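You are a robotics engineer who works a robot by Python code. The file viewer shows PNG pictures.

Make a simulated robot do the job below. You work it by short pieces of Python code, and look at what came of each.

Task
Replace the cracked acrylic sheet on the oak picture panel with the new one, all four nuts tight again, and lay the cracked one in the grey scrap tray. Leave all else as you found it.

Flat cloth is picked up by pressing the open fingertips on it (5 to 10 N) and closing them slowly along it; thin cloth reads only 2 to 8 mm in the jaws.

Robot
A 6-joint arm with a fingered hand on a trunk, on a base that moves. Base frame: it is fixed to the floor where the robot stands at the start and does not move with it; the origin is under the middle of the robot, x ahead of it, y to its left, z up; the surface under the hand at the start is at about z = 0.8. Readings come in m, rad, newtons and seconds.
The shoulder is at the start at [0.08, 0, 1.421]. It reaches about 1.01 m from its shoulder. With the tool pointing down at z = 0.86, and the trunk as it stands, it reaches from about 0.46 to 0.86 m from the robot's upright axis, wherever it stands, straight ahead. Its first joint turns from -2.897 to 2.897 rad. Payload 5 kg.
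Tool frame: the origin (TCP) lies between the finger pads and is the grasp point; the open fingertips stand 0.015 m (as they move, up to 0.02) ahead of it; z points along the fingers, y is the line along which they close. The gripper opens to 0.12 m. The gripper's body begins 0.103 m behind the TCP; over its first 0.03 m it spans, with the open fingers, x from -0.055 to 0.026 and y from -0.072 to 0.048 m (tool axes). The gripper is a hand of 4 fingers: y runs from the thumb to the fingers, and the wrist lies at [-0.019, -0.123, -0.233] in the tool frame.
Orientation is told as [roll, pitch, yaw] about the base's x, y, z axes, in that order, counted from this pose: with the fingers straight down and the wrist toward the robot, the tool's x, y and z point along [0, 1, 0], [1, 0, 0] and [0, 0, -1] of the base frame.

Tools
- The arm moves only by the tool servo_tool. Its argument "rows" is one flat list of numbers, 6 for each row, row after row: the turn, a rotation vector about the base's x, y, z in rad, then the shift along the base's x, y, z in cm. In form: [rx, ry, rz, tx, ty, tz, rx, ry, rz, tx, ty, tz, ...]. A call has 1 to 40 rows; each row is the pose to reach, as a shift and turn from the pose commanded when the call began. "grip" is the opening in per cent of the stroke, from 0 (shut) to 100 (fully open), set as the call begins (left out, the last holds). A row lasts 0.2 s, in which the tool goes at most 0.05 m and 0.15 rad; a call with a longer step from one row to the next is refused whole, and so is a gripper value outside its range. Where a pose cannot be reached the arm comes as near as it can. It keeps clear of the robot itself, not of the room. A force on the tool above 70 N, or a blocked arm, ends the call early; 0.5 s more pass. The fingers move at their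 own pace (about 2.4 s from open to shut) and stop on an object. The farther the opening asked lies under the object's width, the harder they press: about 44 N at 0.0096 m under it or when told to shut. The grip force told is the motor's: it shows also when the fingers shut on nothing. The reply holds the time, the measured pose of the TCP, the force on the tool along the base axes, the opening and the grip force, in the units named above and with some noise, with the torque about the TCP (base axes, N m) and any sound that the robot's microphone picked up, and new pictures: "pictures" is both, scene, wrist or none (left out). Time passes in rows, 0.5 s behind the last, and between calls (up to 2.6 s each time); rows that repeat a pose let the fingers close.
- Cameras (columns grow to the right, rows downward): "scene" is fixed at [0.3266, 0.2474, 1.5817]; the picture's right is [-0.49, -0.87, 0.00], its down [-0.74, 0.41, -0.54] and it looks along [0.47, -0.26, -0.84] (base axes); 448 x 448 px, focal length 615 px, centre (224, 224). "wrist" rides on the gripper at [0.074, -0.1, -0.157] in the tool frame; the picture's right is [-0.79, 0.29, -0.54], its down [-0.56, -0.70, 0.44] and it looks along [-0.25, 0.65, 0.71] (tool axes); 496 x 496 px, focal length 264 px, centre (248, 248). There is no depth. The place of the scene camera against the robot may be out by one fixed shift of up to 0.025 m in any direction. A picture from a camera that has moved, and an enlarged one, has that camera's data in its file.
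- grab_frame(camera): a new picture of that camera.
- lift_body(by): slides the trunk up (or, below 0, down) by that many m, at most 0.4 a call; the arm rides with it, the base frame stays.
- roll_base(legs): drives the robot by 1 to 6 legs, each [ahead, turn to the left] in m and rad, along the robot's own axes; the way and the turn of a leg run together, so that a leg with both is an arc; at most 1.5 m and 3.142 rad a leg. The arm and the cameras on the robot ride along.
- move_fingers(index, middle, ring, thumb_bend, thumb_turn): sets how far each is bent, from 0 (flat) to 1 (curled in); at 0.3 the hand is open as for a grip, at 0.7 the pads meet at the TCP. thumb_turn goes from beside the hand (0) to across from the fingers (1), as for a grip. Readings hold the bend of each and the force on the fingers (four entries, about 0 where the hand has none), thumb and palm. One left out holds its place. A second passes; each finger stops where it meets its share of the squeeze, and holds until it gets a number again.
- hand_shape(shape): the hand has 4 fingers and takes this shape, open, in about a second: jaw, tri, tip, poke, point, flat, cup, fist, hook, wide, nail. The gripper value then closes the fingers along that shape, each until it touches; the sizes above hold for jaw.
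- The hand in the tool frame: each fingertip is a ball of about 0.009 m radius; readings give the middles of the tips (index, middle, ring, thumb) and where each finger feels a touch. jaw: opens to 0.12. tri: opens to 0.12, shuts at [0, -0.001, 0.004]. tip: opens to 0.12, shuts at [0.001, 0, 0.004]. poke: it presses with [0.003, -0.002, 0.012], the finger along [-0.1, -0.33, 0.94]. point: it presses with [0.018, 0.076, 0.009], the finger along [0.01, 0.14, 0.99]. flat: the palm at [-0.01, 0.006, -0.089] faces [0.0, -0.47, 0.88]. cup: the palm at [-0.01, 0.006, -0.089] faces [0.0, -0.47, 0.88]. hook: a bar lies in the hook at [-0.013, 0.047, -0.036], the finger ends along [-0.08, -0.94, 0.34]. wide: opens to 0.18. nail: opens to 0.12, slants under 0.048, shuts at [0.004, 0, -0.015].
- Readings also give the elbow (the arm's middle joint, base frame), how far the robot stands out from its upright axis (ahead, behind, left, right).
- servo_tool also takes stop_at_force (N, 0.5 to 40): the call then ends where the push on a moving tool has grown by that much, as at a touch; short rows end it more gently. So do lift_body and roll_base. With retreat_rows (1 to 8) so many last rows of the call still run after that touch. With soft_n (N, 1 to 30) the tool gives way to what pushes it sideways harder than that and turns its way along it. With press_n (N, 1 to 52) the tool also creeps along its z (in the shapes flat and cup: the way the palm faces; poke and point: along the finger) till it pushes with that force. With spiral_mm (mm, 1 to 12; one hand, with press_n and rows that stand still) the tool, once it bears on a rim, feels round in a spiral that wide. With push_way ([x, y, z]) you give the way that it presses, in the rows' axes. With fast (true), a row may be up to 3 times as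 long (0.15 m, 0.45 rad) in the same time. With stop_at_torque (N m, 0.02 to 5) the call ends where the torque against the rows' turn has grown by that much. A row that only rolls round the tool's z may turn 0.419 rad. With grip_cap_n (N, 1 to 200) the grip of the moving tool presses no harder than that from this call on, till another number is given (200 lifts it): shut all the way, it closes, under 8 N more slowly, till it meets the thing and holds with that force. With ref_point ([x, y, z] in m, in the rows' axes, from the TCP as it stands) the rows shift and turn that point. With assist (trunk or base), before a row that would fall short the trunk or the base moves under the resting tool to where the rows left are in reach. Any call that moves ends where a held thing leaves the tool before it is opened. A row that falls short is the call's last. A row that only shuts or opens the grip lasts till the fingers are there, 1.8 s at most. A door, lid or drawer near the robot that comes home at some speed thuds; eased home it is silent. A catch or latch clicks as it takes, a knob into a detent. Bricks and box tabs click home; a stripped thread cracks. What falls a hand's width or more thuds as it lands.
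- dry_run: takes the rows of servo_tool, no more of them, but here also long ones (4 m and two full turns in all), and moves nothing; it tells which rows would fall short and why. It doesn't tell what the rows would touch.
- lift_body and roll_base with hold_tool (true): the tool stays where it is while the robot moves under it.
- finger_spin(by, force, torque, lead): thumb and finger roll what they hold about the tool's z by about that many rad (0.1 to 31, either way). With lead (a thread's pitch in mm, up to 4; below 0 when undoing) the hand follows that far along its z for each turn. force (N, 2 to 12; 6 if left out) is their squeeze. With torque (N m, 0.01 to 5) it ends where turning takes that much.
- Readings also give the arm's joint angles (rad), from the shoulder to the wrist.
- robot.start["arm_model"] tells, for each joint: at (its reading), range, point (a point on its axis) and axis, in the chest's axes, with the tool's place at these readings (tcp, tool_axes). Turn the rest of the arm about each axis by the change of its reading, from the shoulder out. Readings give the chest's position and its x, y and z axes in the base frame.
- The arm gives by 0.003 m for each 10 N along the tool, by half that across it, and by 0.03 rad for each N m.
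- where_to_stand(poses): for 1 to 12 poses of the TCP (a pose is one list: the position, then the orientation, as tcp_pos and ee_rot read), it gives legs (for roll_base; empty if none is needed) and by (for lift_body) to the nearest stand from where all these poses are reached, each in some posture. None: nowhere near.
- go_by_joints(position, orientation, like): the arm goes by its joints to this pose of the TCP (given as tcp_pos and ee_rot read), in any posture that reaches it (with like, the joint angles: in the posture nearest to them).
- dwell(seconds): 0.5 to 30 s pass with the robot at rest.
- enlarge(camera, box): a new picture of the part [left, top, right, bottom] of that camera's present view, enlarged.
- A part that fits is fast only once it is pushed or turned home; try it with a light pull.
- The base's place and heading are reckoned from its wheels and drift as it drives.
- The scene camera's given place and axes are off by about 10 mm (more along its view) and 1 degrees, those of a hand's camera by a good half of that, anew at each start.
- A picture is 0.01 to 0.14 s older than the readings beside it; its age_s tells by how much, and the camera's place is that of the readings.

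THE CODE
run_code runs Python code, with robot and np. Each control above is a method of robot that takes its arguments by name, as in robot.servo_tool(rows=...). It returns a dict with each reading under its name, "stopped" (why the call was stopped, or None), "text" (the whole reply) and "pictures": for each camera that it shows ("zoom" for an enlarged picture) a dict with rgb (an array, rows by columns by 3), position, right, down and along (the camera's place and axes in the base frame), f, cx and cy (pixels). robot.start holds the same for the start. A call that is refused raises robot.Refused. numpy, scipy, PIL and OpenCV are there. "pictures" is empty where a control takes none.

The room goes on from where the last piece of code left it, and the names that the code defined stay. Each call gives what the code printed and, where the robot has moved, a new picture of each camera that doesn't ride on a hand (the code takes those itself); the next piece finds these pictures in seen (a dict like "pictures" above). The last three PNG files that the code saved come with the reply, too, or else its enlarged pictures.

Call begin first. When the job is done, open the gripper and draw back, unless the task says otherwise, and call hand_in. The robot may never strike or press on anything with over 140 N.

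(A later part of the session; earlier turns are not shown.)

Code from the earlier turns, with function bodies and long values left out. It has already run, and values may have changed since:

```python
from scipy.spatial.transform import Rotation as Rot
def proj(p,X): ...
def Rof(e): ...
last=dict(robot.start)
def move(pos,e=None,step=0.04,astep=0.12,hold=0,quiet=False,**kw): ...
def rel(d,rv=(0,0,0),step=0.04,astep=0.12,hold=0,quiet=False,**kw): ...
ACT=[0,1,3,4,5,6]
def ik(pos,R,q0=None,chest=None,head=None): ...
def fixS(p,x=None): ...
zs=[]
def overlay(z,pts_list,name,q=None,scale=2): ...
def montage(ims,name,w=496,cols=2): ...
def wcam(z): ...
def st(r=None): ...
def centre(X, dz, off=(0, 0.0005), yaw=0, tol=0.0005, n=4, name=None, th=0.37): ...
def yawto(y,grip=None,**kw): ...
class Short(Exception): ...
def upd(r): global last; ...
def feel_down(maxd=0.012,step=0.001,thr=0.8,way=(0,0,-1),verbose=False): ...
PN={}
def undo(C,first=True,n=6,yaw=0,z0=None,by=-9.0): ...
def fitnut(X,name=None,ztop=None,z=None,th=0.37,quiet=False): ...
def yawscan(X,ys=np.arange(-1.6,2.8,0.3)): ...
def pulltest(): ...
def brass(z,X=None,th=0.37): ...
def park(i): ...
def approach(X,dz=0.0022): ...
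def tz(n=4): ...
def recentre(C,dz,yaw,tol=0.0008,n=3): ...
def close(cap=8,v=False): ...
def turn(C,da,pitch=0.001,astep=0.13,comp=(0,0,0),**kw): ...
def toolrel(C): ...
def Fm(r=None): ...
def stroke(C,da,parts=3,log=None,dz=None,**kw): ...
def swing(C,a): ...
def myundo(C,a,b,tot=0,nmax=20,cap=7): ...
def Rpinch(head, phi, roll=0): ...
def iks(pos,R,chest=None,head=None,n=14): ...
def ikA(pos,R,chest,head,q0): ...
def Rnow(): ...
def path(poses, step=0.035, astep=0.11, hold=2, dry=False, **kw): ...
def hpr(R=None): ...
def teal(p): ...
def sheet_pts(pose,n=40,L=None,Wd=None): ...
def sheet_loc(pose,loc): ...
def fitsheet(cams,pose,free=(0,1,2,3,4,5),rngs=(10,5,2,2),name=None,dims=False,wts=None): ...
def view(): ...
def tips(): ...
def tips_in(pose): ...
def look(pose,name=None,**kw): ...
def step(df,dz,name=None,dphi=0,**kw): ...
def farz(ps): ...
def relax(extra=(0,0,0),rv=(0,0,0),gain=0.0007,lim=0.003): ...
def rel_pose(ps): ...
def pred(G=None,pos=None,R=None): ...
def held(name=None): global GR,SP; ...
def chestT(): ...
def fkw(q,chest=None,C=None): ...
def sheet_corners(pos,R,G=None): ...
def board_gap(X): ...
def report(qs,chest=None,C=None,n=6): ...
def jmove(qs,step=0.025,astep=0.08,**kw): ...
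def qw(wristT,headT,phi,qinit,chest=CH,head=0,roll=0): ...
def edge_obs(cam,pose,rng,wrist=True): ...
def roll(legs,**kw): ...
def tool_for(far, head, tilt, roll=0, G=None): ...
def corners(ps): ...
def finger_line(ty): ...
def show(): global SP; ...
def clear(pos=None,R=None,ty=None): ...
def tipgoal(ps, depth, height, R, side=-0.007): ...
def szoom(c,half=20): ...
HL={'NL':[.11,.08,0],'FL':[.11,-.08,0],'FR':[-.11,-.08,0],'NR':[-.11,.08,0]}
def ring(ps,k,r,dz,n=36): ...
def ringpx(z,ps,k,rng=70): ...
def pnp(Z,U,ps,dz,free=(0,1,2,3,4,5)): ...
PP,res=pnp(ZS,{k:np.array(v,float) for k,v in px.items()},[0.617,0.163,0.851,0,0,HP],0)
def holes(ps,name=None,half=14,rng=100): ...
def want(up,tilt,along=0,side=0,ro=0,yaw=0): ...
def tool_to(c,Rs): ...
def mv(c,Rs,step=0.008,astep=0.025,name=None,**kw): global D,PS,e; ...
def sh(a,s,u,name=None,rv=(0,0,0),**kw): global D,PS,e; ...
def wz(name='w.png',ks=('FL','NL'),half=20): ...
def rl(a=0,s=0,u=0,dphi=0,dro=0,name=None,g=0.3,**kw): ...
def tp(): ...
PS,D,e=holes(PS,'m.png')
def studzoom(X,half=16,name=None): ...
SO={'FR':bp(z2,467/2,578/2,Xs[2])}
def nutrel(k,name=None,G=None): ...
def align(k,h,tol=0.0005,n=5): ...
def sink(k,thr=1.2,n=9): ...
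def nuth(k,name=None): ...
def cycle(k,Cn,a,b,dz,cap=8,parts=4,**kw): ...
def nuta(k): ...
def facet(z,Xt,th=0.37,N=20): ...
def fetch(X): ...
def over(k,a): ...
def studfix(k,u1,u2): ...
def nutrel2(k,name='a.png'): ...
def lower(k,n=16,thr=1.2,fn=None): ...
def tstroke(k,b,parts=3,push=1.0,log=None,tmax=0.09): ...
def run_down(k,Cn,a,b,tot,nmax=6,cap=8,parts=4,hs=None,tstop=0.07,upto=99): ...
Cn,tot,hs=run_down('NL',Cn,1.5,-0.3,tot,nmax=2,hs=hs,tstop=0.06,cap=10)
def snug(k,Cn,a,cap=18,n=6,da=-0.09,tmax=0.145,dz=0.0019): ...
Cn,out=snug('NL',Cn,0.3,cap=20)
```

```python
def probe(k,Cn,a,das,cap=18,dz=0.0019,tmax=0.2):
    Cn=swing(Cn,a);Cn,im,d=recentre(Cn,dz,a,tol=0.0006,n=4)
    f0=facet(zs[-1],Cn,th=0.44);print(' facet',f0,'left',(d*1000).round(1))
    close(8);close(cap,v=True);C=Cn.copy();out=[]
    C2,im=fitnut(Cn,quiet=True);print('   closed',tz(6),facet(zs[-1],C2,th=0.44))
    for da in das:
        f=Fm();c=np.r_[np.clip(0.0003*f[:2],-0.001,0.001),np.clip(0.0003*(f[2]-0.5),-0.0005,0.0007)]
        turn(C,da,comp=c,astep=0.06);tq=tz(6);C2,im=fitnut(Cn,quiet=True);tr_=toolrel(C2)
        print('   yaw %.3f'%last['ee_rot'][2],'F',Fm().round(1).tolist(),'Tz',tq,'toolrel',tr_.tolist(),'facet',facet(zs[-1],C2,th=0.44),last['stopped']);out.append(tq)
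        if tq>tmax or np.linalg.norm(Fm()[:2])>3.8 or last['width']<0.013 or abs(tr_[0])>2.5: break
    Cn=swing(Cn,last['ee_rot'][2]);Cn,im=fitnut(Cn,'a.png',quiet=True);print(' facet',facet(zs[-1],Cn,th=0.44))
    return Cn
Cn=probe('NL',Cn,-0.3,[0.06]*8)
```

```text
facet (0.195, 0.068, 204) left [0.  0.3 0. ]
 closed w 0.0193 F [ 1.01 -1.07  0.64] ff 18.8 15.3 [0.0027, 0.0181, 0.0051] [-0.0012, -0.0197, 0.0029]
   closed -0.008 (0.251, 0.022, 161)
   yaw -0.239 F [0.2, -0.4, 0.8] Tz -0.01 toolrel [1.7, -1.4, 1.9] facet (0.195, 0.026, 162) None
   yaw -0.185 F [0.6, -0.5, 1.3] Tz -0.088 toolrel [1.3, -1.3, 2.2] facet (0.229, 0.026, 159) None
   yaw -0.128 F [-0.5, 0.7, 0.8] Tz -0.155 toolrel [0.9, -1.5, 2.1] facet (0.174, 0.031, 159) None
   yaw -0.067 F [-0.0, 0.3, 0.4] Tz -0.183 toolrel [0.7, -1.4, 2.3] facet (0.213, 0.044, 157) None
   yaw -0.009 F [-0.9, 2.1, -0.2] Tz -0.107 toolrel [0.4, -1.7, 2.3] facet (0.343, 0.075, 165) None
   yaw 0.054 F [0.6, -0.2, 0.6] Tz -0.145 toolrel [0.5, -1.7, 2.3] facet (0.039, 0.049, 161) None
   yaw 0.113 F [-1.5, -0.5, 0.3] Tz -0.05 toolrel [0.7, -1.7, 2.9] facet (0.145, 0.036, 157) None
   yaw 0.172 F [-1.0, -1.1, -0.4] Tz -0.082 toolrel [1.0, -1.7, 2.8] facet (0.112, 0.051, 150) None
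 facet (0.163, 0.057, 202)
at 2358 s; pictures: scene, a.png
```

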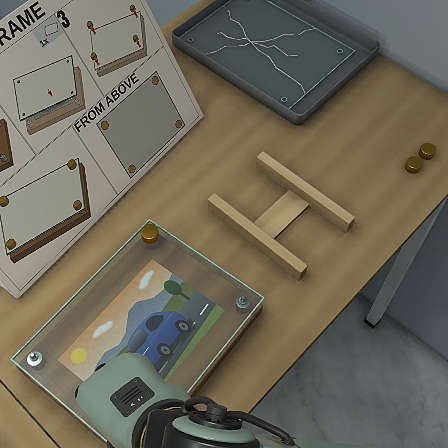

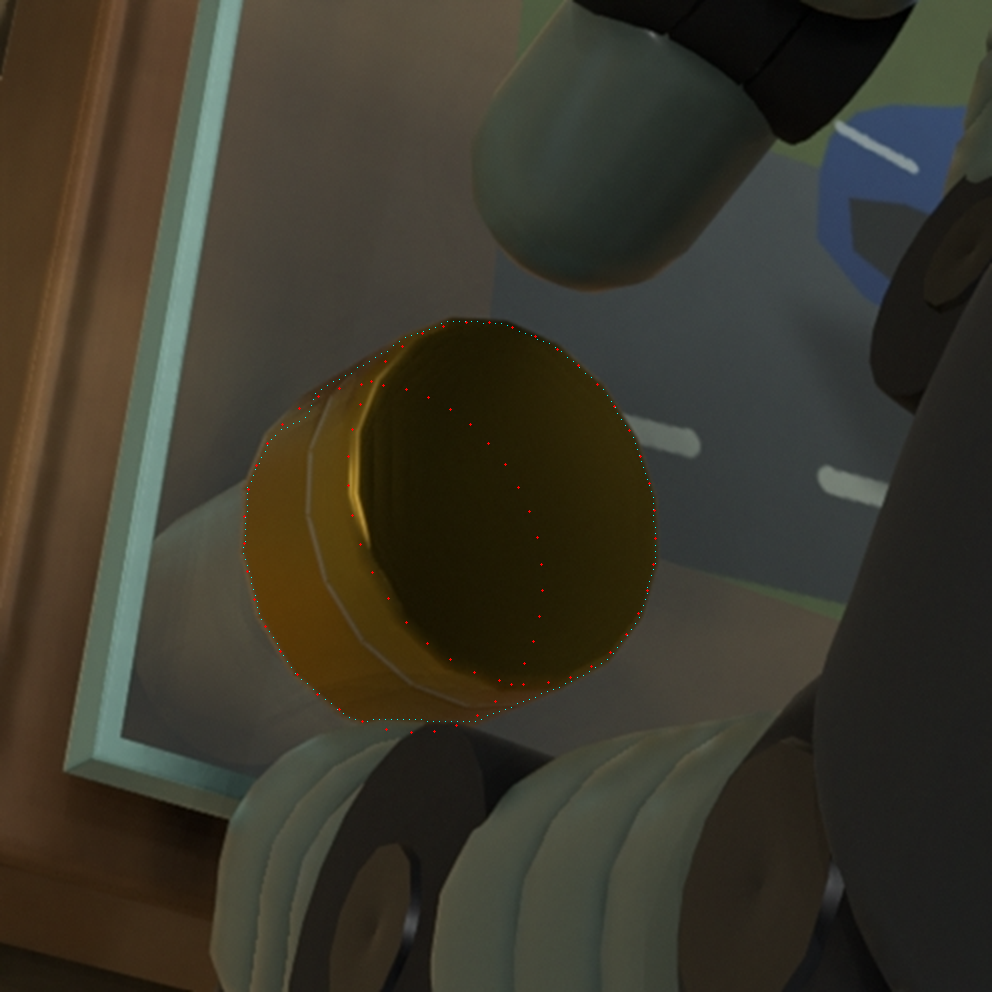

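```python
Cn,out=snug('NL',Cn,0.3,cap=20,n=7,da=-0.07,tmax=0.15)
```

```text
facet (0.159, 0.074, 204) left [-0.1  0.1  0.8]
 closed w 0.0185 F [0.12 2.25 1.86] ff 22.0 17.9 [0.0009, 0.0182, 0.0055] [-0.0003, -0.0187, 0.0024]
   yaw 0.24 F [-0.1, 1.0, 0.6] Tz 0.078 toolrel [-1.2, -0.6, 2.6] w 0.0179 None
   yaw 0.16 F [-0.7, -1.0, -0.2] Tz 0.125 toolrel [-0.8, -0.8, 2.4] w 0.0182 None
   yaw 0.10 F [0.6, 0.8, 0.6] Tz 0.138 toolrel [-0.1, -0.6, 2.3] w 0.0183 None
   yaw 0.03 F [0.2, -0.2, 0.1] Tz 0.167 toolrel [-0.2, -0.8, 2.3] w 0.0183 None
 facet (0.087, 0.066, 203) turned 0.072
at 2384 s; pictures: scene, a.png
```

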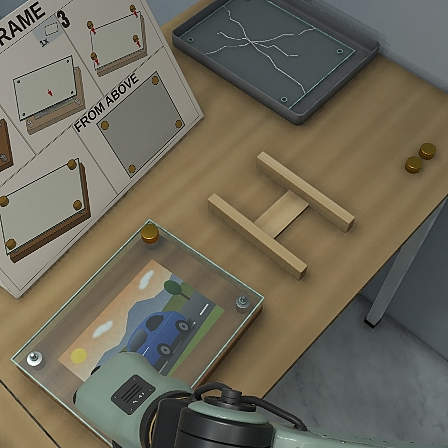

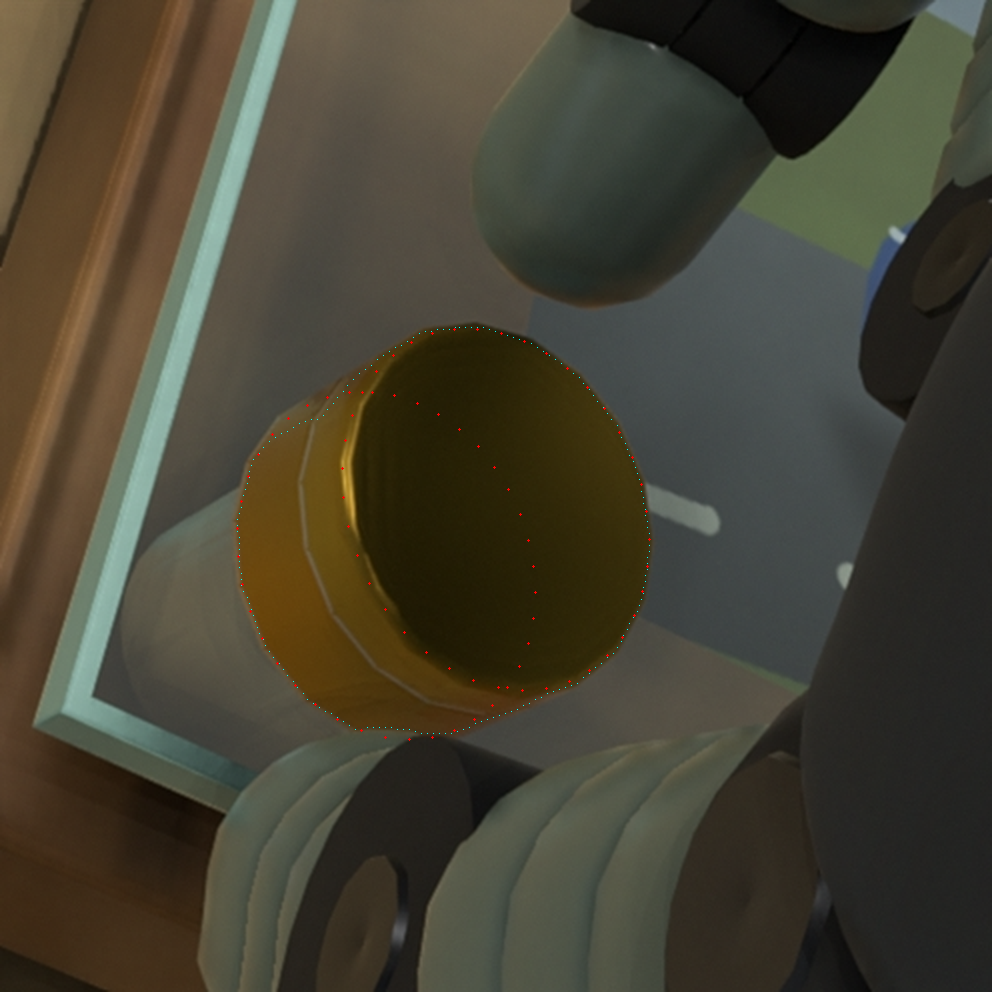

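```python
Cn,out=snug('NL',Cn,0.35,cap=22,n=6,da=-0.07,tmax=0.2)
```

```text
facet (0.085, 0.078, 204) left [ 0.2 -0.5  0.1]
 closed w 0.0182 F [2.91 1.09 0.71] ff 21.9 18.9 [0.0015, 0.0178, 0.0046] [0.0012, -0.0192, 0.0031]
   yaw 0.28 F [0.0, -0.2, -0.1] Tz 0.02 toolrel [-0.3, -1.6, 2.4] w 0.0193 None
   yaw 0.21 F [-1.0, 3.6, 2.3] Tz 0.083 toolrel [-0.8, -1.5, 2.2] w 0.0183 None
 facet (0.08, 0.071, 203) turned 0.005
at 2404 s; pictures: scene, a.png
```

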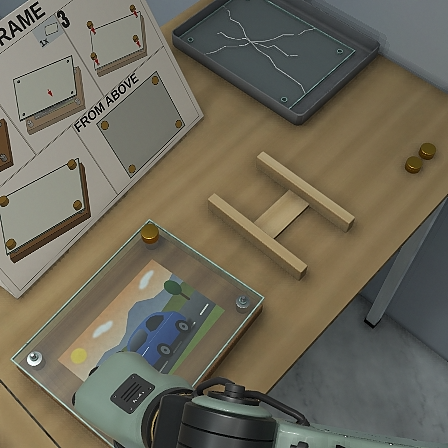

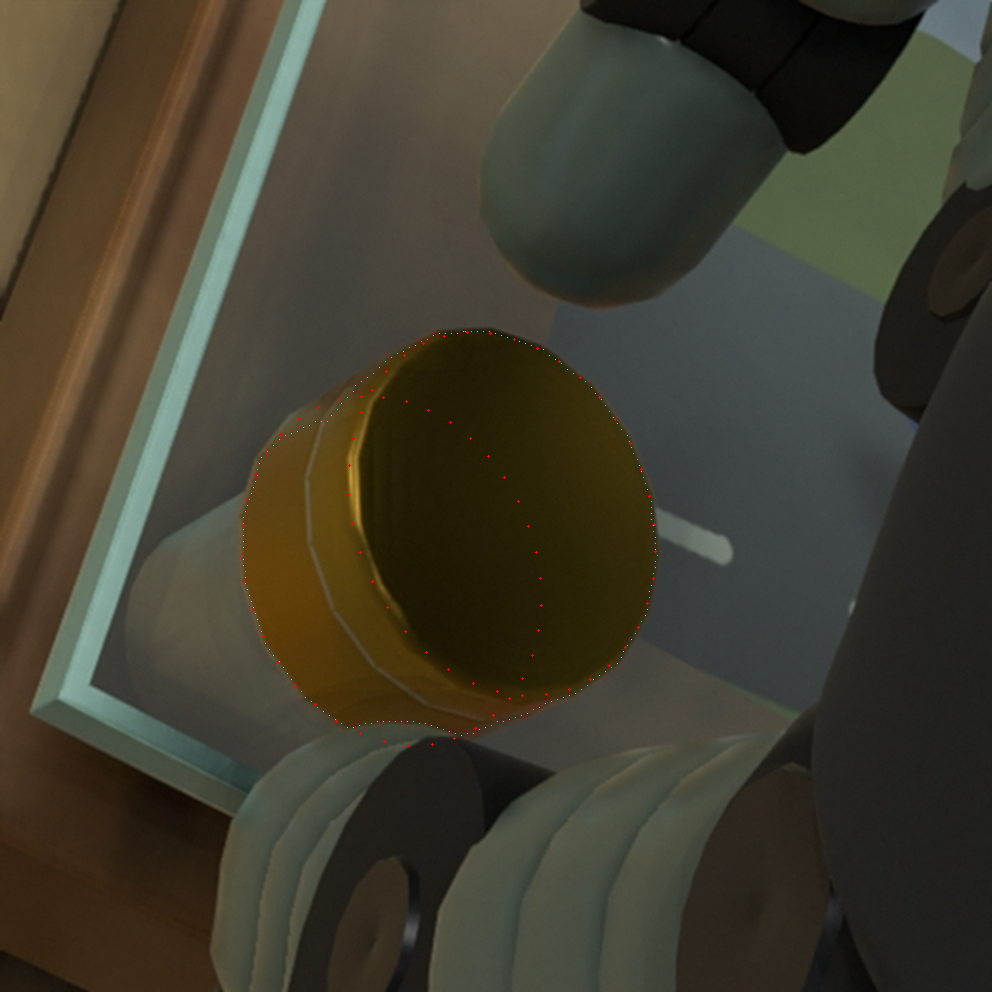

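```python
def snug(k,Cn,a,cap=20,n=7,da=-0.07,tmax=0.16,dz=0.0019):
    Cn=swing(Cn,a);Cn,im,d=recentre(Cn,dz,a,tol=0.0006,n=4)
    f0=facet(zs[-1],Cn,th=0.44);print(' facet',f0,'left',(d*1000).round(1))
    close(8);close(cap);C=Cn.copy();out=[];y0=last['ee_rot'][2]
    for j in range(n):
        for m in range(3):
            f=Fm()
            if np.linalg.norm(f[:2])<2.2: break
            rel(np.r_[np.clip(0.00025*f[:2],-0.0008,0.0008),0],hold=3,quiet=True)
        f=Fm();c=np.r_[np.clip(0.0002*f[:2],-0.001,0.001),np.clip(0.0002*(f[2]-0.5),-0.0005,0.0007)]
        turn(C,da,comp=c,astep=0.06);tq=tz(5);C2,im=fitnut(Cn,quiet=True);tr_=toolrel(C2)
        print('   yaw %.2f'%last['ee_rot'][2],'F',Fm().round(1).tolist(),'Tz',tq,'toolrel',tr_.tolist(),'w',last['width'],last['stopped']);out.append(tq)
        if tq>tmax or np.linalg.norm(Fm()[:2])>5 or last['width']<0.013 or abs(tr_[0])>2.5: break
    y1=last['ee_rot'][2]
    Cn=swing(Cn,a);Cn,im=fitnut(Cn,'a.png',quiet=True);f1=facet(zs[-1],Cn,th=0.44);print(' facet',f1,'hand turned %.2f'%(y0-y1),'nut turned (mod 0.349)',round((f0[0]-f1[0]+0.03)%(np.pi/9)-0.03,3))
    return Cn,out
Cn,out=snug('NL',Cn,0.3,cap=22,n=6,tmax=0.2)
```

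```text
facet (0.075, 0.069, 206) left [-0.4  0.2  0.3]
   yaw 0.24 F [0.1, -0.5, 0.6] Tz 0.082 toolrel [1.9, -0.7, 2.7] w 0.0182 None
   yaw 0.17 F [1.5, 2.6, -0.2] Tz 0.1 toolrel [1.1, -0.1, 2.8] w 0.0177 None
   yaw 0.10 F [0.2, 2.5, 0.3] Tz 0.126 toolrel [0.7, -0.3, 2.7] w 0.0181 None
   yaw 0.02 F [-1.7, 5.1, -0.1] Tz -0.012 toolrel [-23.0, 7.4, 13.4] w 0.0159 None
Traceback (most recent call last):
  File "code146", line 18, in <module>
    Cn,out=snug('NL',Cn,0.3,cap=22,n=6,tmax=0.2)
           ~~~~^^^^^^^^^^^^^^^^^^^^^^^^^^^^^^^^^
  File "code146", line 16, in snug
    Cn=swing(Cn,a);Cn,im=fitnut(Cn,'a.png',quiet=True);f1=facet(zs[-1],Cn,th=0.44);print(' facet',f1,'hand turned %.2f'%(y0-y1),'nut turned (mod 0.349)',round((f0[0]-f1[0]+0.03)%(np.pi/9)-0.03,3))
  File "code44", line 21, in swing
    C,im,d=recentre(C,max(0.005,last['tcp_pos'][2]-C[2]+0.002),last['ee_rot'][2],tol=0.0018,n=2)
           ~~~~~~~~^^^^^^^^^^^^^^^^^^^^^^^^^^^^^^^^^^^^^^^^^^^^^^^^^^^^^^^^^^^^^^^^^^^^^^^^^^^^^
  File "code37", line 5, in recentre
    assert np.linalg.norm(C2-C)<0.007 and fitnut.inl>0.4,(C2,C,fitnut.inl)
           ^^^^^^^^^^^^^^^^^^^^^^^^^^^^^^^^^^^^^^^^^^^^^
AssertionError: (array([0.4961, 0.2128, 0.8571]), array([0.4982, 0.2282, 0.8602]), np.float64(0.5792452830188679))
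at 2435 s; pictures: scene, 2790_zoom.png, 2798_zoom.png, 2800_zoom.png
```

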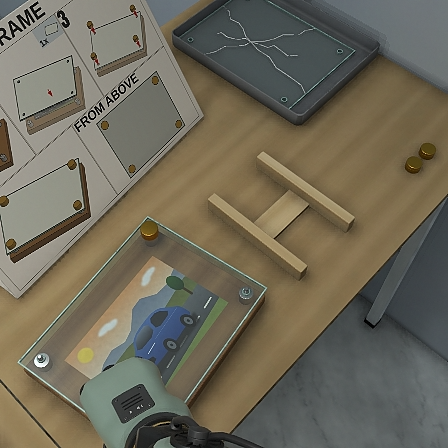

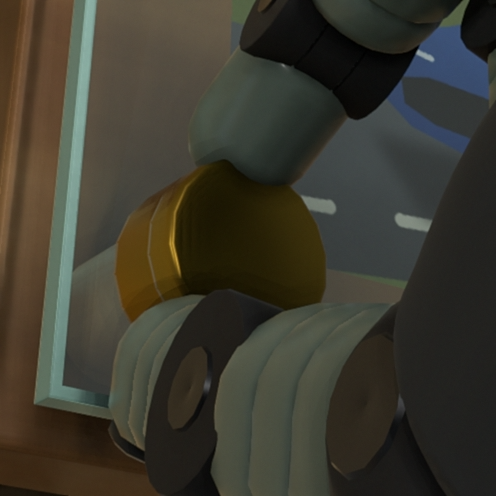

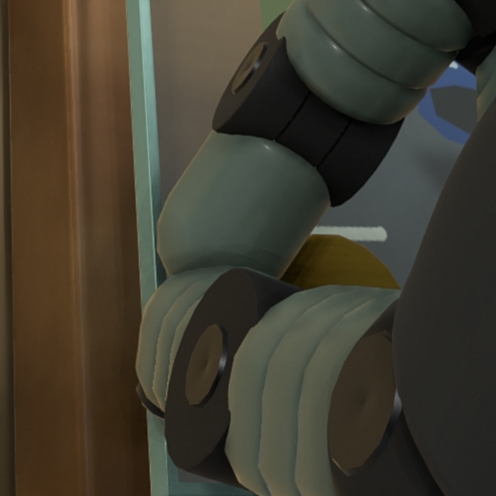

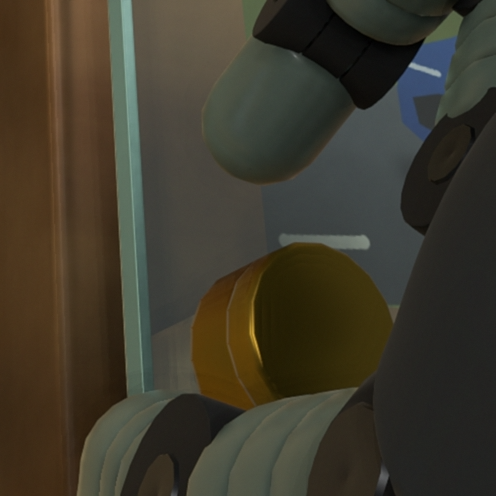

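```python
st()
rel([0,0,0.03],step=0.006,hold=2,quiet=True)
Cn,im=fitnut([0.497,0.213,0.860],'a.png')
move([0.56,-0.08,0.93],[0,0,0],step=0.03,hold=2,quiet=True)
S1=fixS(robot.grab_frame(camera='scene')['pictures']['scene'])
g=PS.copy();g[1]-=0.011;g[5]+=0.045
g=fitsheet([S1],g,rngs=(10,5,2,2),name='s.png',free=(0,1,5))
ZS2={k:szoom(proj(S1,sheet_loc(g,HL[k])[0]),20) for k in HL}
montage([overlay(ZS2[k],[sheet_loc(g,np.array(HL[k])+[0,0,0.010])],None,scale=1) for k in ('FL','FR','NL','NR')],'m.png',w=448)
```

```text
t 2434.8 tcp [0.4957, 0.2292, 0.8609] [-0.003, 0.003, 0.024] F [0.26, -0.31, 1.29] T [0.02, -0.03, 0.0] w 0.0335 g 0.1 ff [1.9, 0.0, 0.0, 0.1, 0.0, 0.1] tips [0.0016, 0.0251, 0.0055] [-0.001, -0.0279, 0.0031] stopped None
    touch : [[0.0044, 0.0276, 0.0164], None, None, None]
    stops so far : 2
nut [0.4964 0.214  0.8594] rel tcp mm [ -2.2 -14.4 -33. ] inl 0.61
sheet [0.6216 0.155  0.8413] rpy deg [  0.15   0.24 116.5 ] n [[38, 37, 35, 39]] res 0.03
at 2439 s; pictures: scene, a.png, s.png, m.png
```

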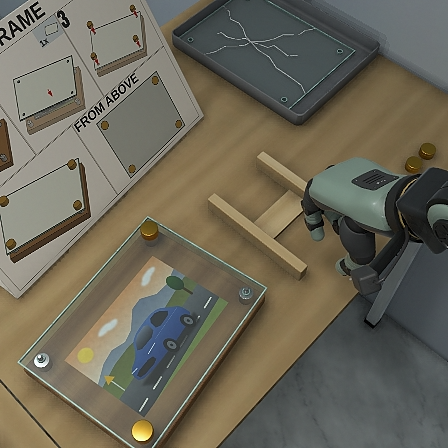

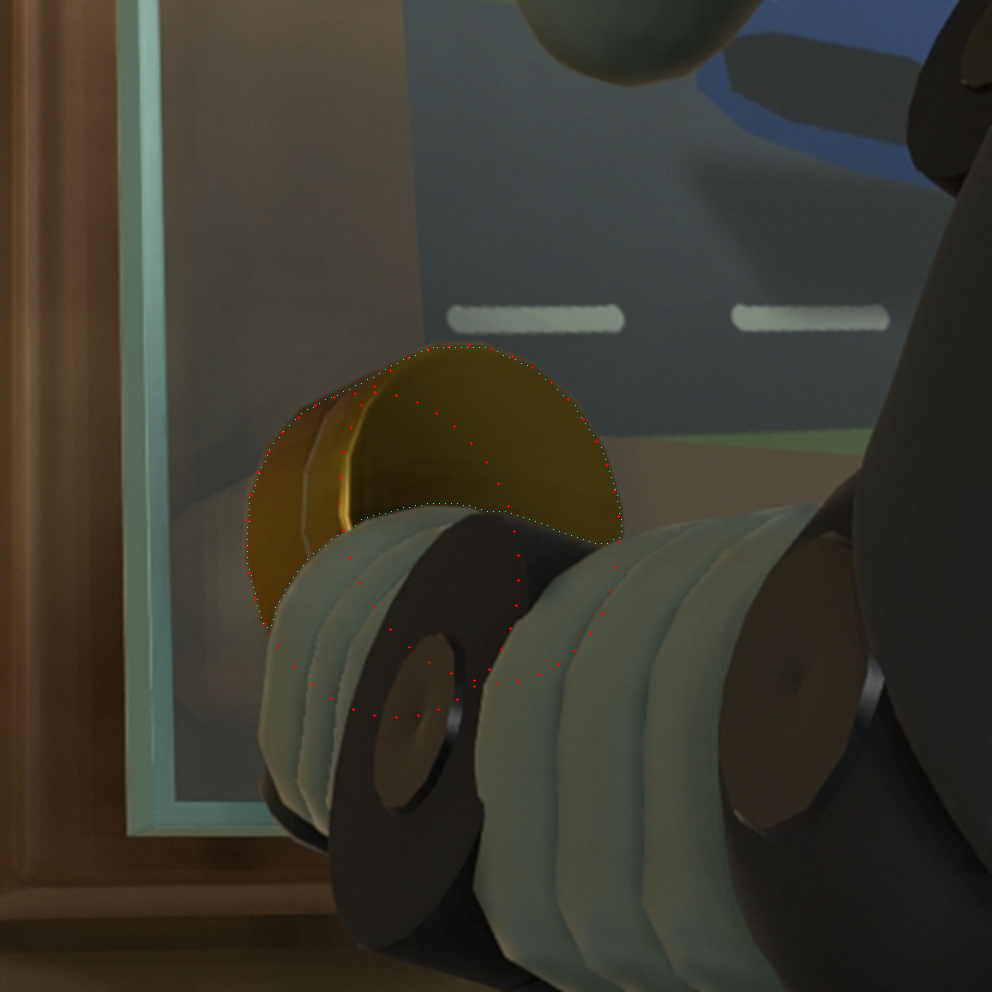

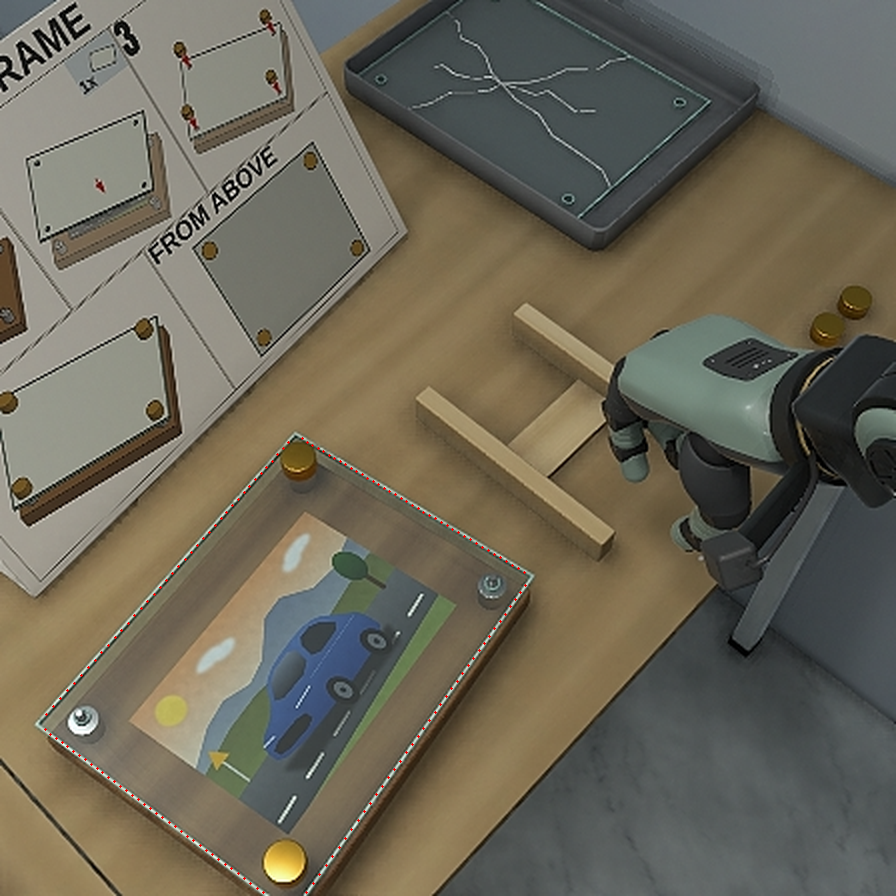

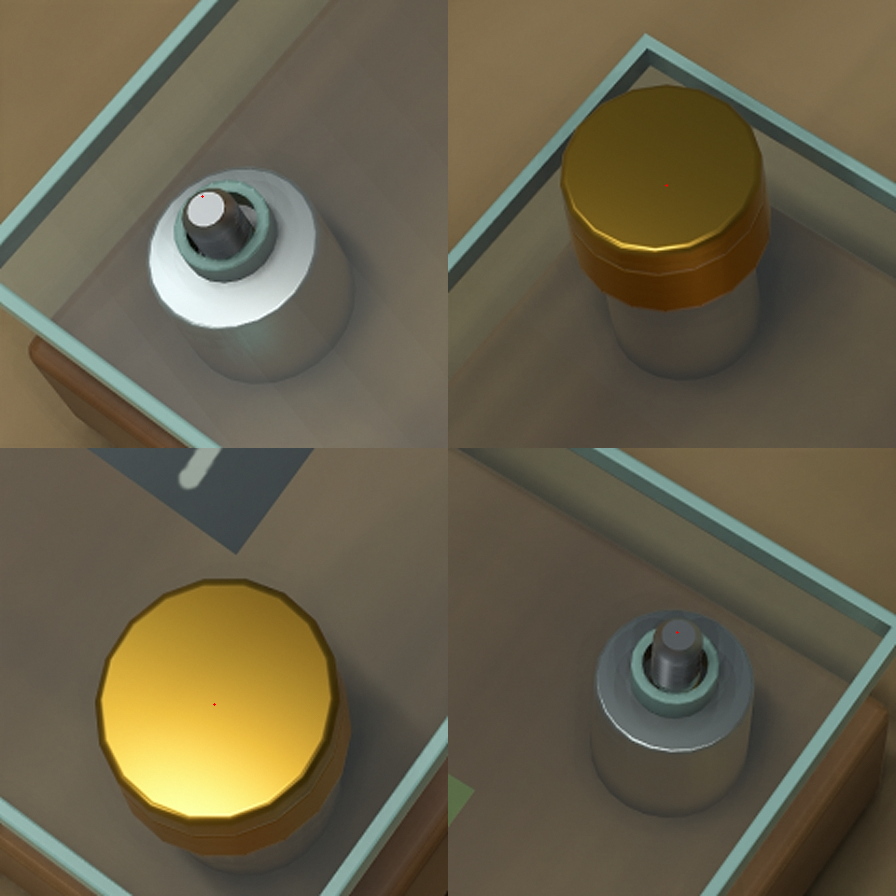

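```python
PP,res=pnp(ZS2,{'FL':np.array([205.,209.]),'NR':np.array([230.,186.])},np.r_[g[:2],PP[2:5],g[5]],0,free=(0,1,5));print(PP,res)
SC={k:sheet_loc(PP,HL[k])[0] for k in HL};Rp=Rot.from_euler('xyz',PP[3:]).as_matrix()
SO={k:SC[k]-[0.0037,0.0058,-0.0018] for k in SC};dS=np.array([0.0037,0.0058,-0.0018]);print(SO)
print(nuth('FR'),nuta('FR'),nuth('NL'),nuta('NL'))
fitnut.__defaults__=(None,None,None,0.37,False)
fetch(PN[1]+[-0.0045,-0.005,0])
```

```text
[0.6208 0.1553 0.8514 0.0057 0.0054 2.0365] [ 0.0041 -0.0009 -0.0044  0.0019]
{'NL': array([0.4962, 0.2118, 0.853 ]), 'FL': array([0.6392, 0.2837, 0.8521]), 'FR': array([0.738 , 0.0871, 0.8533]), 'NR': array([0.595 , 0.0152, 0.8542])}
(np.float64(5.35), np.float64(0.05), 0.72) (0.192, 0.076, 269) (np.float64(5.6), np.float64(0.05), 0.35) (0.018, 0.074, 360)
{'t': 2442.6, 'stopped': None, 'tcp_pos': [0.665, -0.3391, 0.899], 'ee_rot': [0.002, -0.005, -0.002], 'ft_force': [0.1, -0.2, 0.2], 'wrist_torque': [-0.01, 0.01, 0.0], 'width': 0.037, 'grip_force': 0.2}
{'t': 2443.6, 'stopped': None, 'tcp_pos': [0.6679, -0.3398, 0.8547], 'ee_rot': [-0.003, 0.004, 0.003], 'ft_force': [0.4, 0.5, -0.1], 'wrist_torque': [0.03, 0.0, -0.01], 'width': 0.037, 'grip_force': 0.1}
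nut [ 0.6678 -0.3389  0.8139] rel tcp mm [ -0.1   0.9 -40.8] inl 0.77
nut [ 0.6677 -0.3388  0.8141] rel tcp mm [ -0.2   1.  -40.6] inl 0.78
nut [ 0.6685 -0.3387  0.8151] rel tcp mm [ -1.1   0.2 -18.9] inl 0.75
nut [ 0.6689 -0.3403  0.8155] rel tcp mm [ -1.1   0.1 -20. ] inl 0.74
t 2446.2 tcp [0.67, -0.3404, 0.8355] [-0.003, 0.003, 0.001] F [-0.31, 0.17, -0.1] T [0.0, -0.02, -0.01] w 0.037 g 0.1 ff [0.0, 0.0, 0.0, 0.0, 0.0, 0.0] tips [-0.0002, 0.0282, 0.0043] [-0.0011, -0.0284, 0.0027] stopped None
    stops so far : 2
nut [ 0.6689 -0.3403  0.8155] rel tcp mm [ -1.1   0.1 -20. ] inl 0.74
nut [ 0.6699 -0.3388  0.8152] rel tcp mm [-0.   1.2 -6.7] inl 0.78
nut [ 0.6687 -0.3394  0.8143] rel tcp mm [-1.3  0.7 -7.9] inl 0.74
nut [ 0.6682 -0.339   0.8151] rel tcp mm [-1.9 -0.1 -6.7] inl 0.73
t 2450.2 tcp [0.6695, -0.3391, 0.8226] [-0.003, 0.003, 0.001] F [0.18, 0.09, 0.39] T [0.03, -0.02, 0.0] w 0.037 g 0.0 ff [0.0, 0.0, 0.0, 0.0, 0.0, 0.0] tips [-0.0002, 0.0282, 0.0043] [-0.0011, -0.0284, 0.0027] stopped None
    stops so far : 2
nut [ 0.669  -0.3394  0.8153] rel tcp mm [-0.5 -0.3 -7.3] inl 0.75
nut [ 0.6688 -0.3394  0.8148] rel tcp mm [-0.5  0.5 -1.7] inl 0.67
t 2451.3 tcp [0.6693, -0.3399, 0.8165] [-0.003, 0.003, 0.001] F [0.22, -0.04, -0.15] T [-0.03, -0.02, -0.01] w 0.037 g 0.1 ff [0.0, 0.0, 0.0, 0.1, 0.0, 0.0] tips [-0.0002, 0.0282, 0.0043] [-0.0011, -0.0284, 0.0027] stopped None
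    stops so far : 2
 closed w 0.0222 F [-0.11  0.28 -0.2 ] ff 6.5 6.5 [0.0015, 0.0188, 0.0052] [-0.0005, -0.02, 0.0031]
t 2457.0 tcp [0.6687, -0.3386, 0.912] [-0.003, 0.003, 0.001] F [-0.05, 0.19, -0.52] T [0.0, -0.01, 0.01] w 0.0221 g 8.2 ff [6.6, 0.0, 0.0, 0.0, 6.5, 0.1] tips [0.0015, 0.0188, 0.0052] [0.0016, -0.0203, 0.0026] stopped None
    touch : [[0.0018, 0.0119, 0.0044], None, None, [0.0013, -0.0129, 0.0034]]
    stops so far : 2
nut [ 0.6677 -0.3378  0.9092] rel tcp mm [-1.   0.8 -2.8] inl 0.51
[ 0.8 -1.   2.8]
at 2457 s; pictures: scene, a.png, b.png
```

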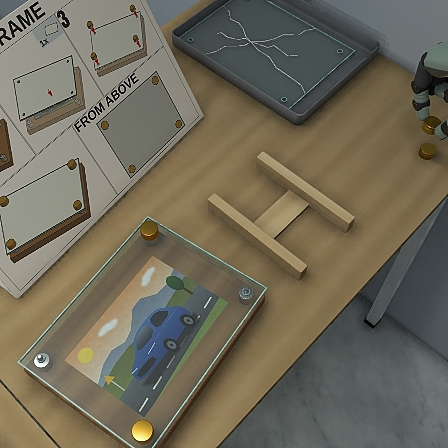

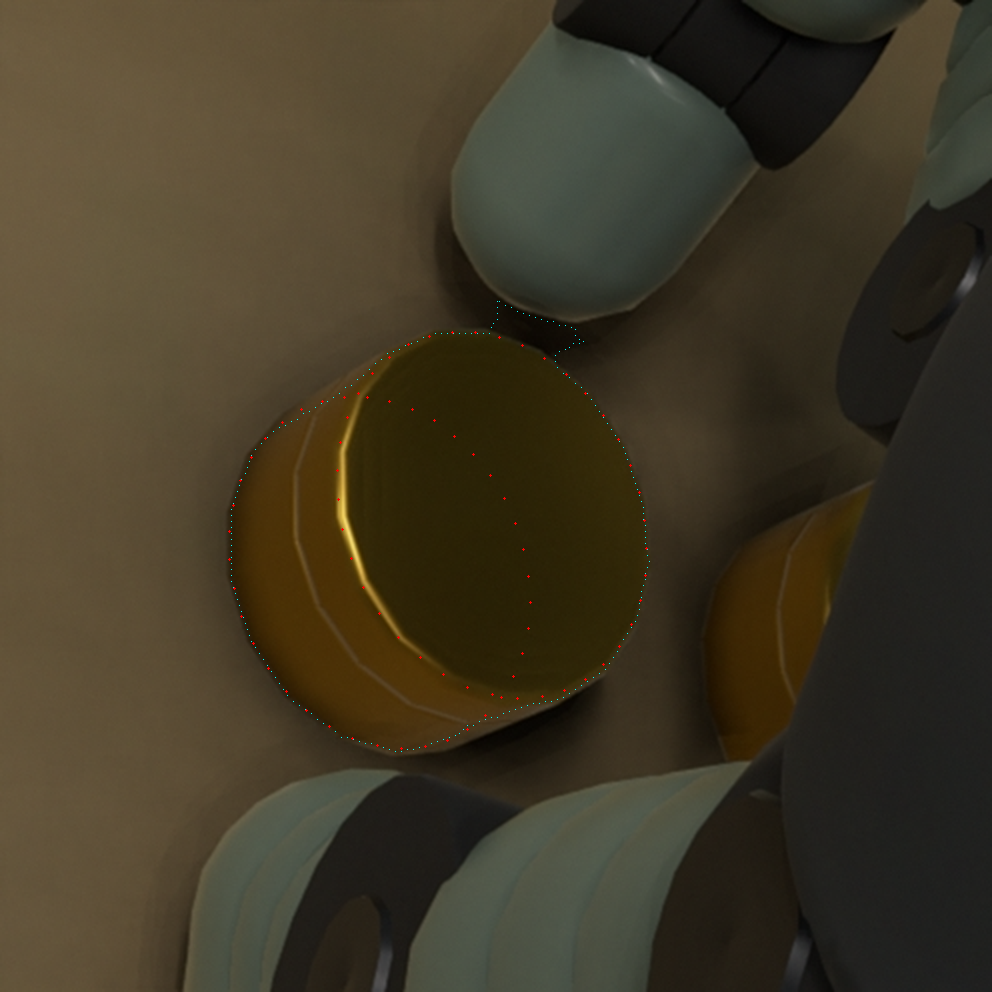

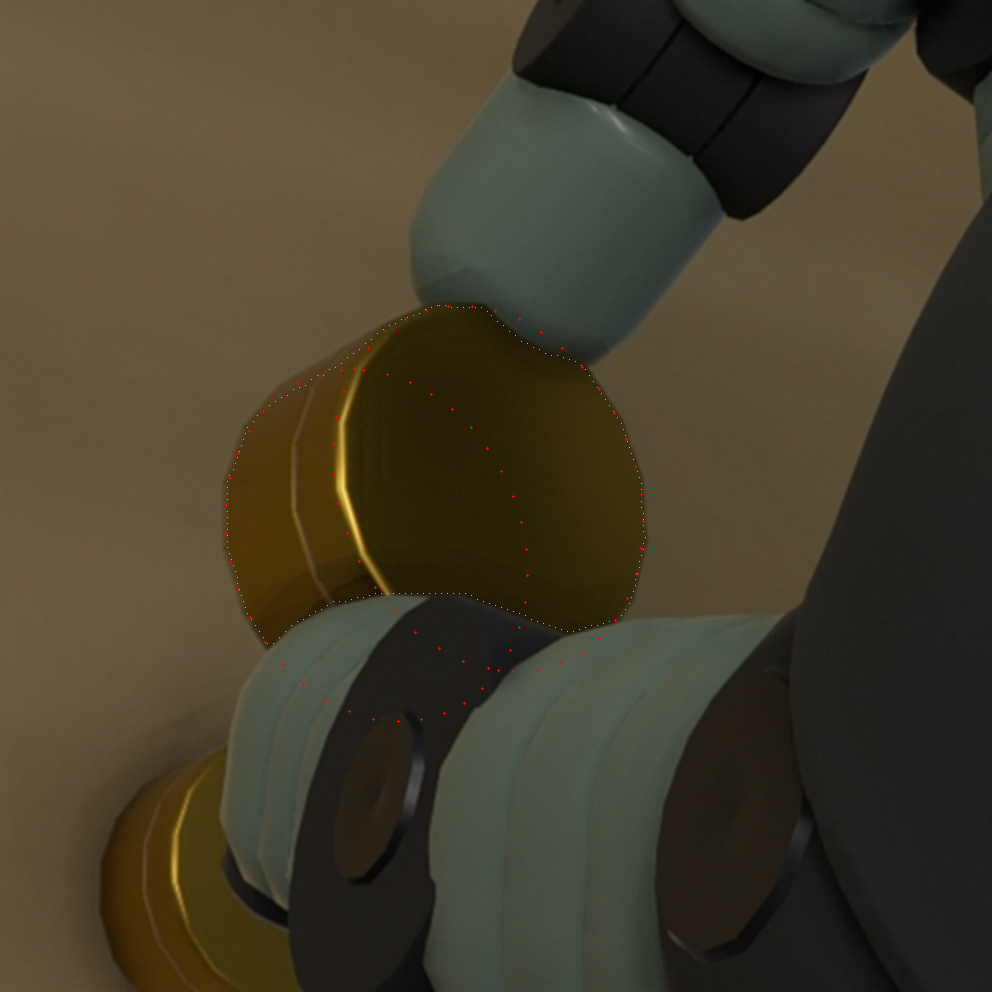

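```python
q=np.array([-1.33,0.75,0,0.8,-0.55,-1.2,1.0])
for y in (-0.5,-0.3,0,0.5,1.0,1.5,1.7):
    q,e_=ik(SO['FL']+[0,0,0.009],Rof([0,0,y]),q);print(y,q[ACT].round(2),round(e_,4))
r=upd(robot.lift_body(by=-0.03,hold_tool=True));print(r['chest position'])
fitnut.__defaults__=(None,None,None,0.42,False)
z1,z2=over('FL',1.5)
```

```text
-0.5 [-1.39  1.05  0.21 -0.68 -1.25  1.67] 0.0011
-0.3 [-1.38  1.13  0.03 -0.71 -1.09  1.57] 0.0111
0 [-1.35  1.12  0.03 -0.67 -0.96  1.27] 0.0304
0.5 [-1.26  1.13  0.03 -0.31 -0.75  0.5 ] 0.0505
1.0 [-1.13  1.13  0.03  0.34 -0.72 -0.53] 0.0436
1.5 [-1.07  1.12  0.03  0.66 -0.88 -1.24] 0.0153
1.7 [-1.06  1.13  0.03  0.71 -0.96 -1.43] 0.0014
[0.0513, -0.2, 1.3757]
{'t': 2465.6, 'stopped': None, 'tcp_pos': [0.6383, 0.2845, 0.8971], 'ee_rot': [0.001, 0.0, 0.0], 'ft_force': [-0.6, 0.1, -0.8], 'wrist_torque': [-0.03, -0.01, -0.01], 'width': 0.0217, 'grip_force': 7.8}
t 2468.5 tcp [0.6401, 0.2849, 0.8998] [-0.002, -0.002, 1.504] F [0.16, -0.08, -1.2] T [-0.02, -0.01, -0.01] w 0.0213 g 8.1 ff [6.5, 0.0, 0.1, 0.0, 6.5, 0.0] tips [0.0015, 0.0188, 0.0052] [-0.001, -0.0202, 0.0026] stopped None
    touch : [[0.002, 0.0118, 0.0049], None, None, [0.0008, -0.0119, 0.0025]]
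    stops so far : 2
at 2469 s; pictures: scene, a.png
```

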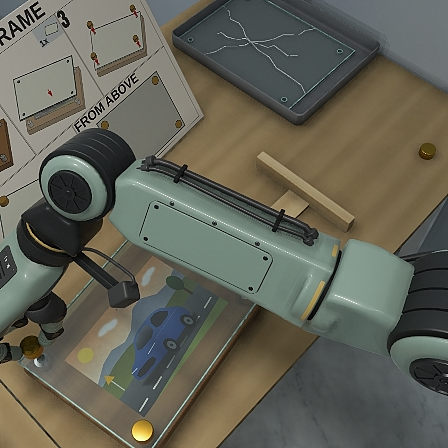

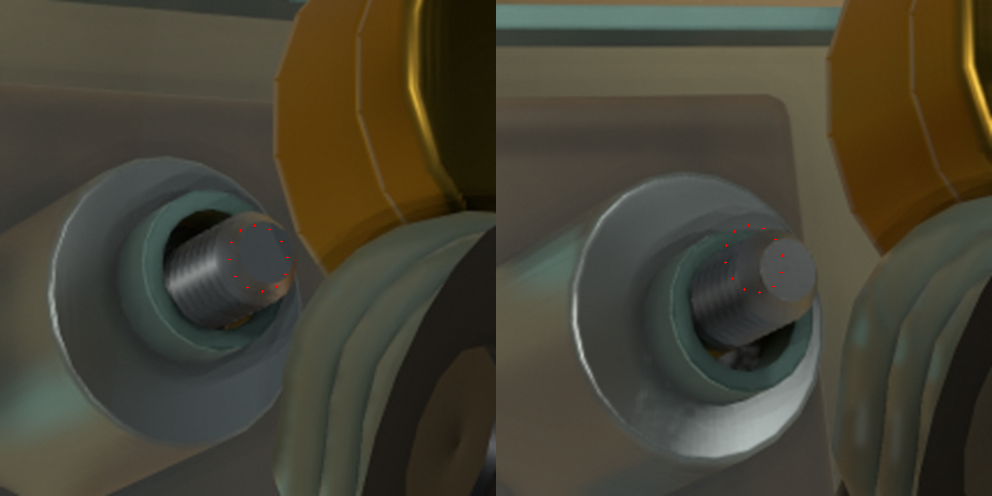

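```python
studfix('FL',(260,253),(292,269))
print(last['joint angles'],last['chest position'])
q=np.array(last['joint angles'])
for y in (1.6,1.5,1.0,0.5,0,-0.3,-0.5):
    q,e_=ik(SO['FL']+[0,0,0.009],Rof([0,0,y]),q);print(y,q[ACT].round(2),round(e_,4))
o=nutrel2('FL','b.png')
rel(np.array([0,0,0.0195])-o,step=0.005,hold=3,quiet=True)
o=nutrel2('FL')
```

```text
[0.6405 0.2837 0.8523] [0.0009513719846544941, 0.0009513719846545302] [0.6415 0.284  0.8523] scene-odom [ 0.0013  0.0055 -0.002 ]
[-1.077, 0.784, 0.0, 0.951, 0.492, -1.309, -0.885] [0.0514, -0.1998, 1.3757]
1.6 [-1.07  0.84  0.72  0.56 -1.22 -1.07] 0.0
1.5 [-1.07  0.79  0.82  0.51 -1.21 -0.94] 0.0
1.0 [-1.15  0.65  1.1   0.19 -1.12 -0.32] 0.0
0.5 [-1.25  0.62  1.15 -0.2  -1.15  0.34] 0.0
0 [-1.34  0.71  0.99 -0.51 -1.29  0.94] 0.0
-0.3 [-1.37  0.82  0.77 -0.62 -1.39  1.29] 0.0
-0.5 [-1.38  0.96  0.5  -0.65 -1.4   1.54] 0.0
wrist [-2.3 -0.1 44.9] scene [-2.5  0.7 44.9] inl 0.28 0.51 toolrel [ 0.9 -1.1  2.6] F [ 0.16 -0.08 -1.2 ]
wrist [ 0.3 -1.5 17.6] scene [ 0.3 -0.4 17.6] inl 0.53 0.49 toolrel [ 1.1 -1.   3. ] F [ 0.1   0.02 -0.76]
at 2470 s; pictures: scene, b.png, a.png
```

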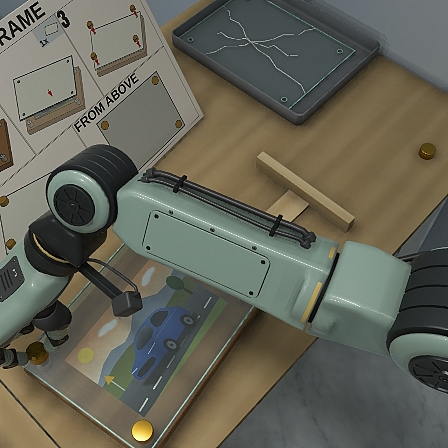

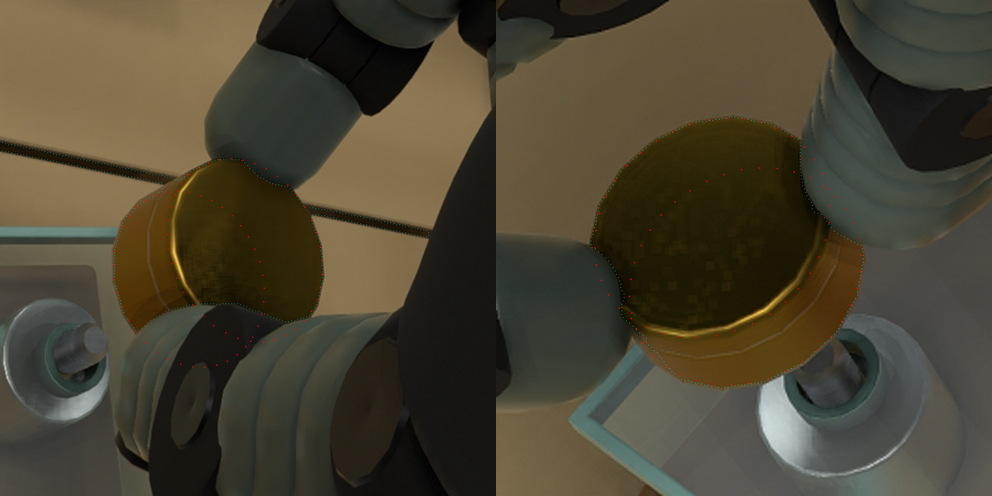

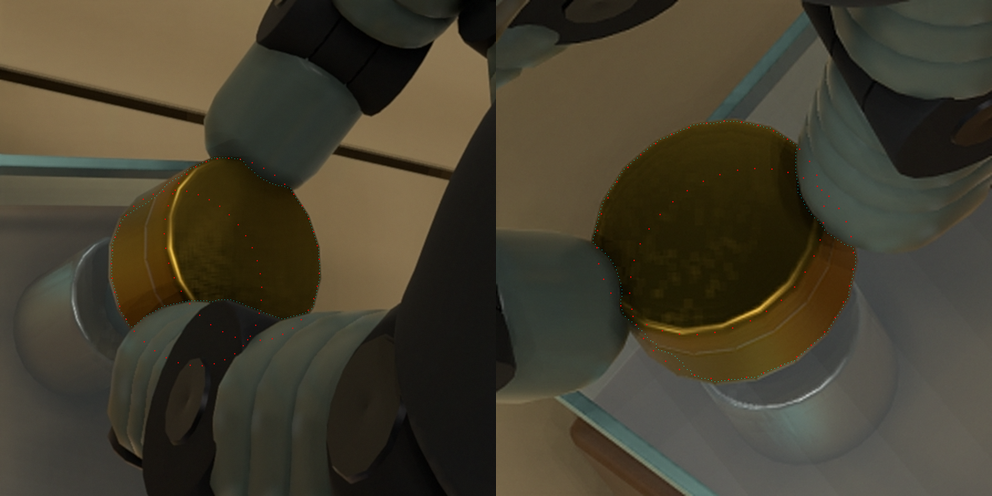

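```python
o=lower('FL')
```

```text
wrist [ 0.4 -1.5 17.5] scene [ 0.3 -0.4 17.5] inl 0.52 0.48 toolrel [ 1.  -0.9  3.1] F [ 0.1   0.02 -0.76]
wrist [ 1.  -1.7 17.6] scene [ 0.2  0.1 17.6] inl 0.53 0.52 toolrel [ 1.1 -0.9  3. ] F [-0.23 -0.05 -0.37]
wrist [ 0.1 -0.9 15.5] scene [ 0.7  0.3 15.5] inl 0.51 0.51 toolrel [ 0.8 -0.7  3. ] F [ 0.21 -0.11 -0.72]
wrist [-0.3 -0.5 15. ] scene [-1.   0.1 15. ] inl 0.5 0.53 toolrel [ 0.8 -0.6  3.1] F [-0.03 -0.03 -0.46]
wrist [ 0.7 -1.4 14.4] scene [ 0.4 -0.3 14.4] inl 0.51 0.47 toolrel [ 0.8 -0.4  3.6] F [-0.24 -0.21 -0.38]
wrist [-1.  -0.9 11.5] scene [ 0.1 -0.2 11.5] inl 0.47 0.46 toolrel [ 1.  -0.3  4.2] F [-1.24 -0.26 -0.73]
wrist [-1.1 -0.6 10.8] scene [ 0.2 -0.1 10.8] inl 0.49 0.45 toolrel [ 1.1 -0.5  3.8] F [-1.5  -0.56 -0.37]
wrist [-0.6 -0.8 12.2] scene [-1.2 -0.4 12.2] inl 0.48 0.58 toolrel [ 1. -1.  3.] F [-1.34 -0.83 -0.41]
wrist [-0.6 -0.8 12.3] scene [-1.2 -0.4 12.3] inl 0.48 0.58 toolrel [ 0.4 -0.9  2.7] F [-0.14 -1.49 -0.16]
wrist [-1.9 -1.3 11.1] scene [-0.7 -0.3 11.1] inl 0.48 0.57 toolrel [ 0.4 -0.9  2.6] F [-0.03 -1.42  0.36]
wrist [-1.8 -1.3 11.1] scene [-0.7 -0.3 11.1] inl 0.48 0.56 toolrel [ 0.4 -0.7  2.2] F [ 0.16 -1.16  2.21]
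at 2482 s; pictures: scene, a.png
```

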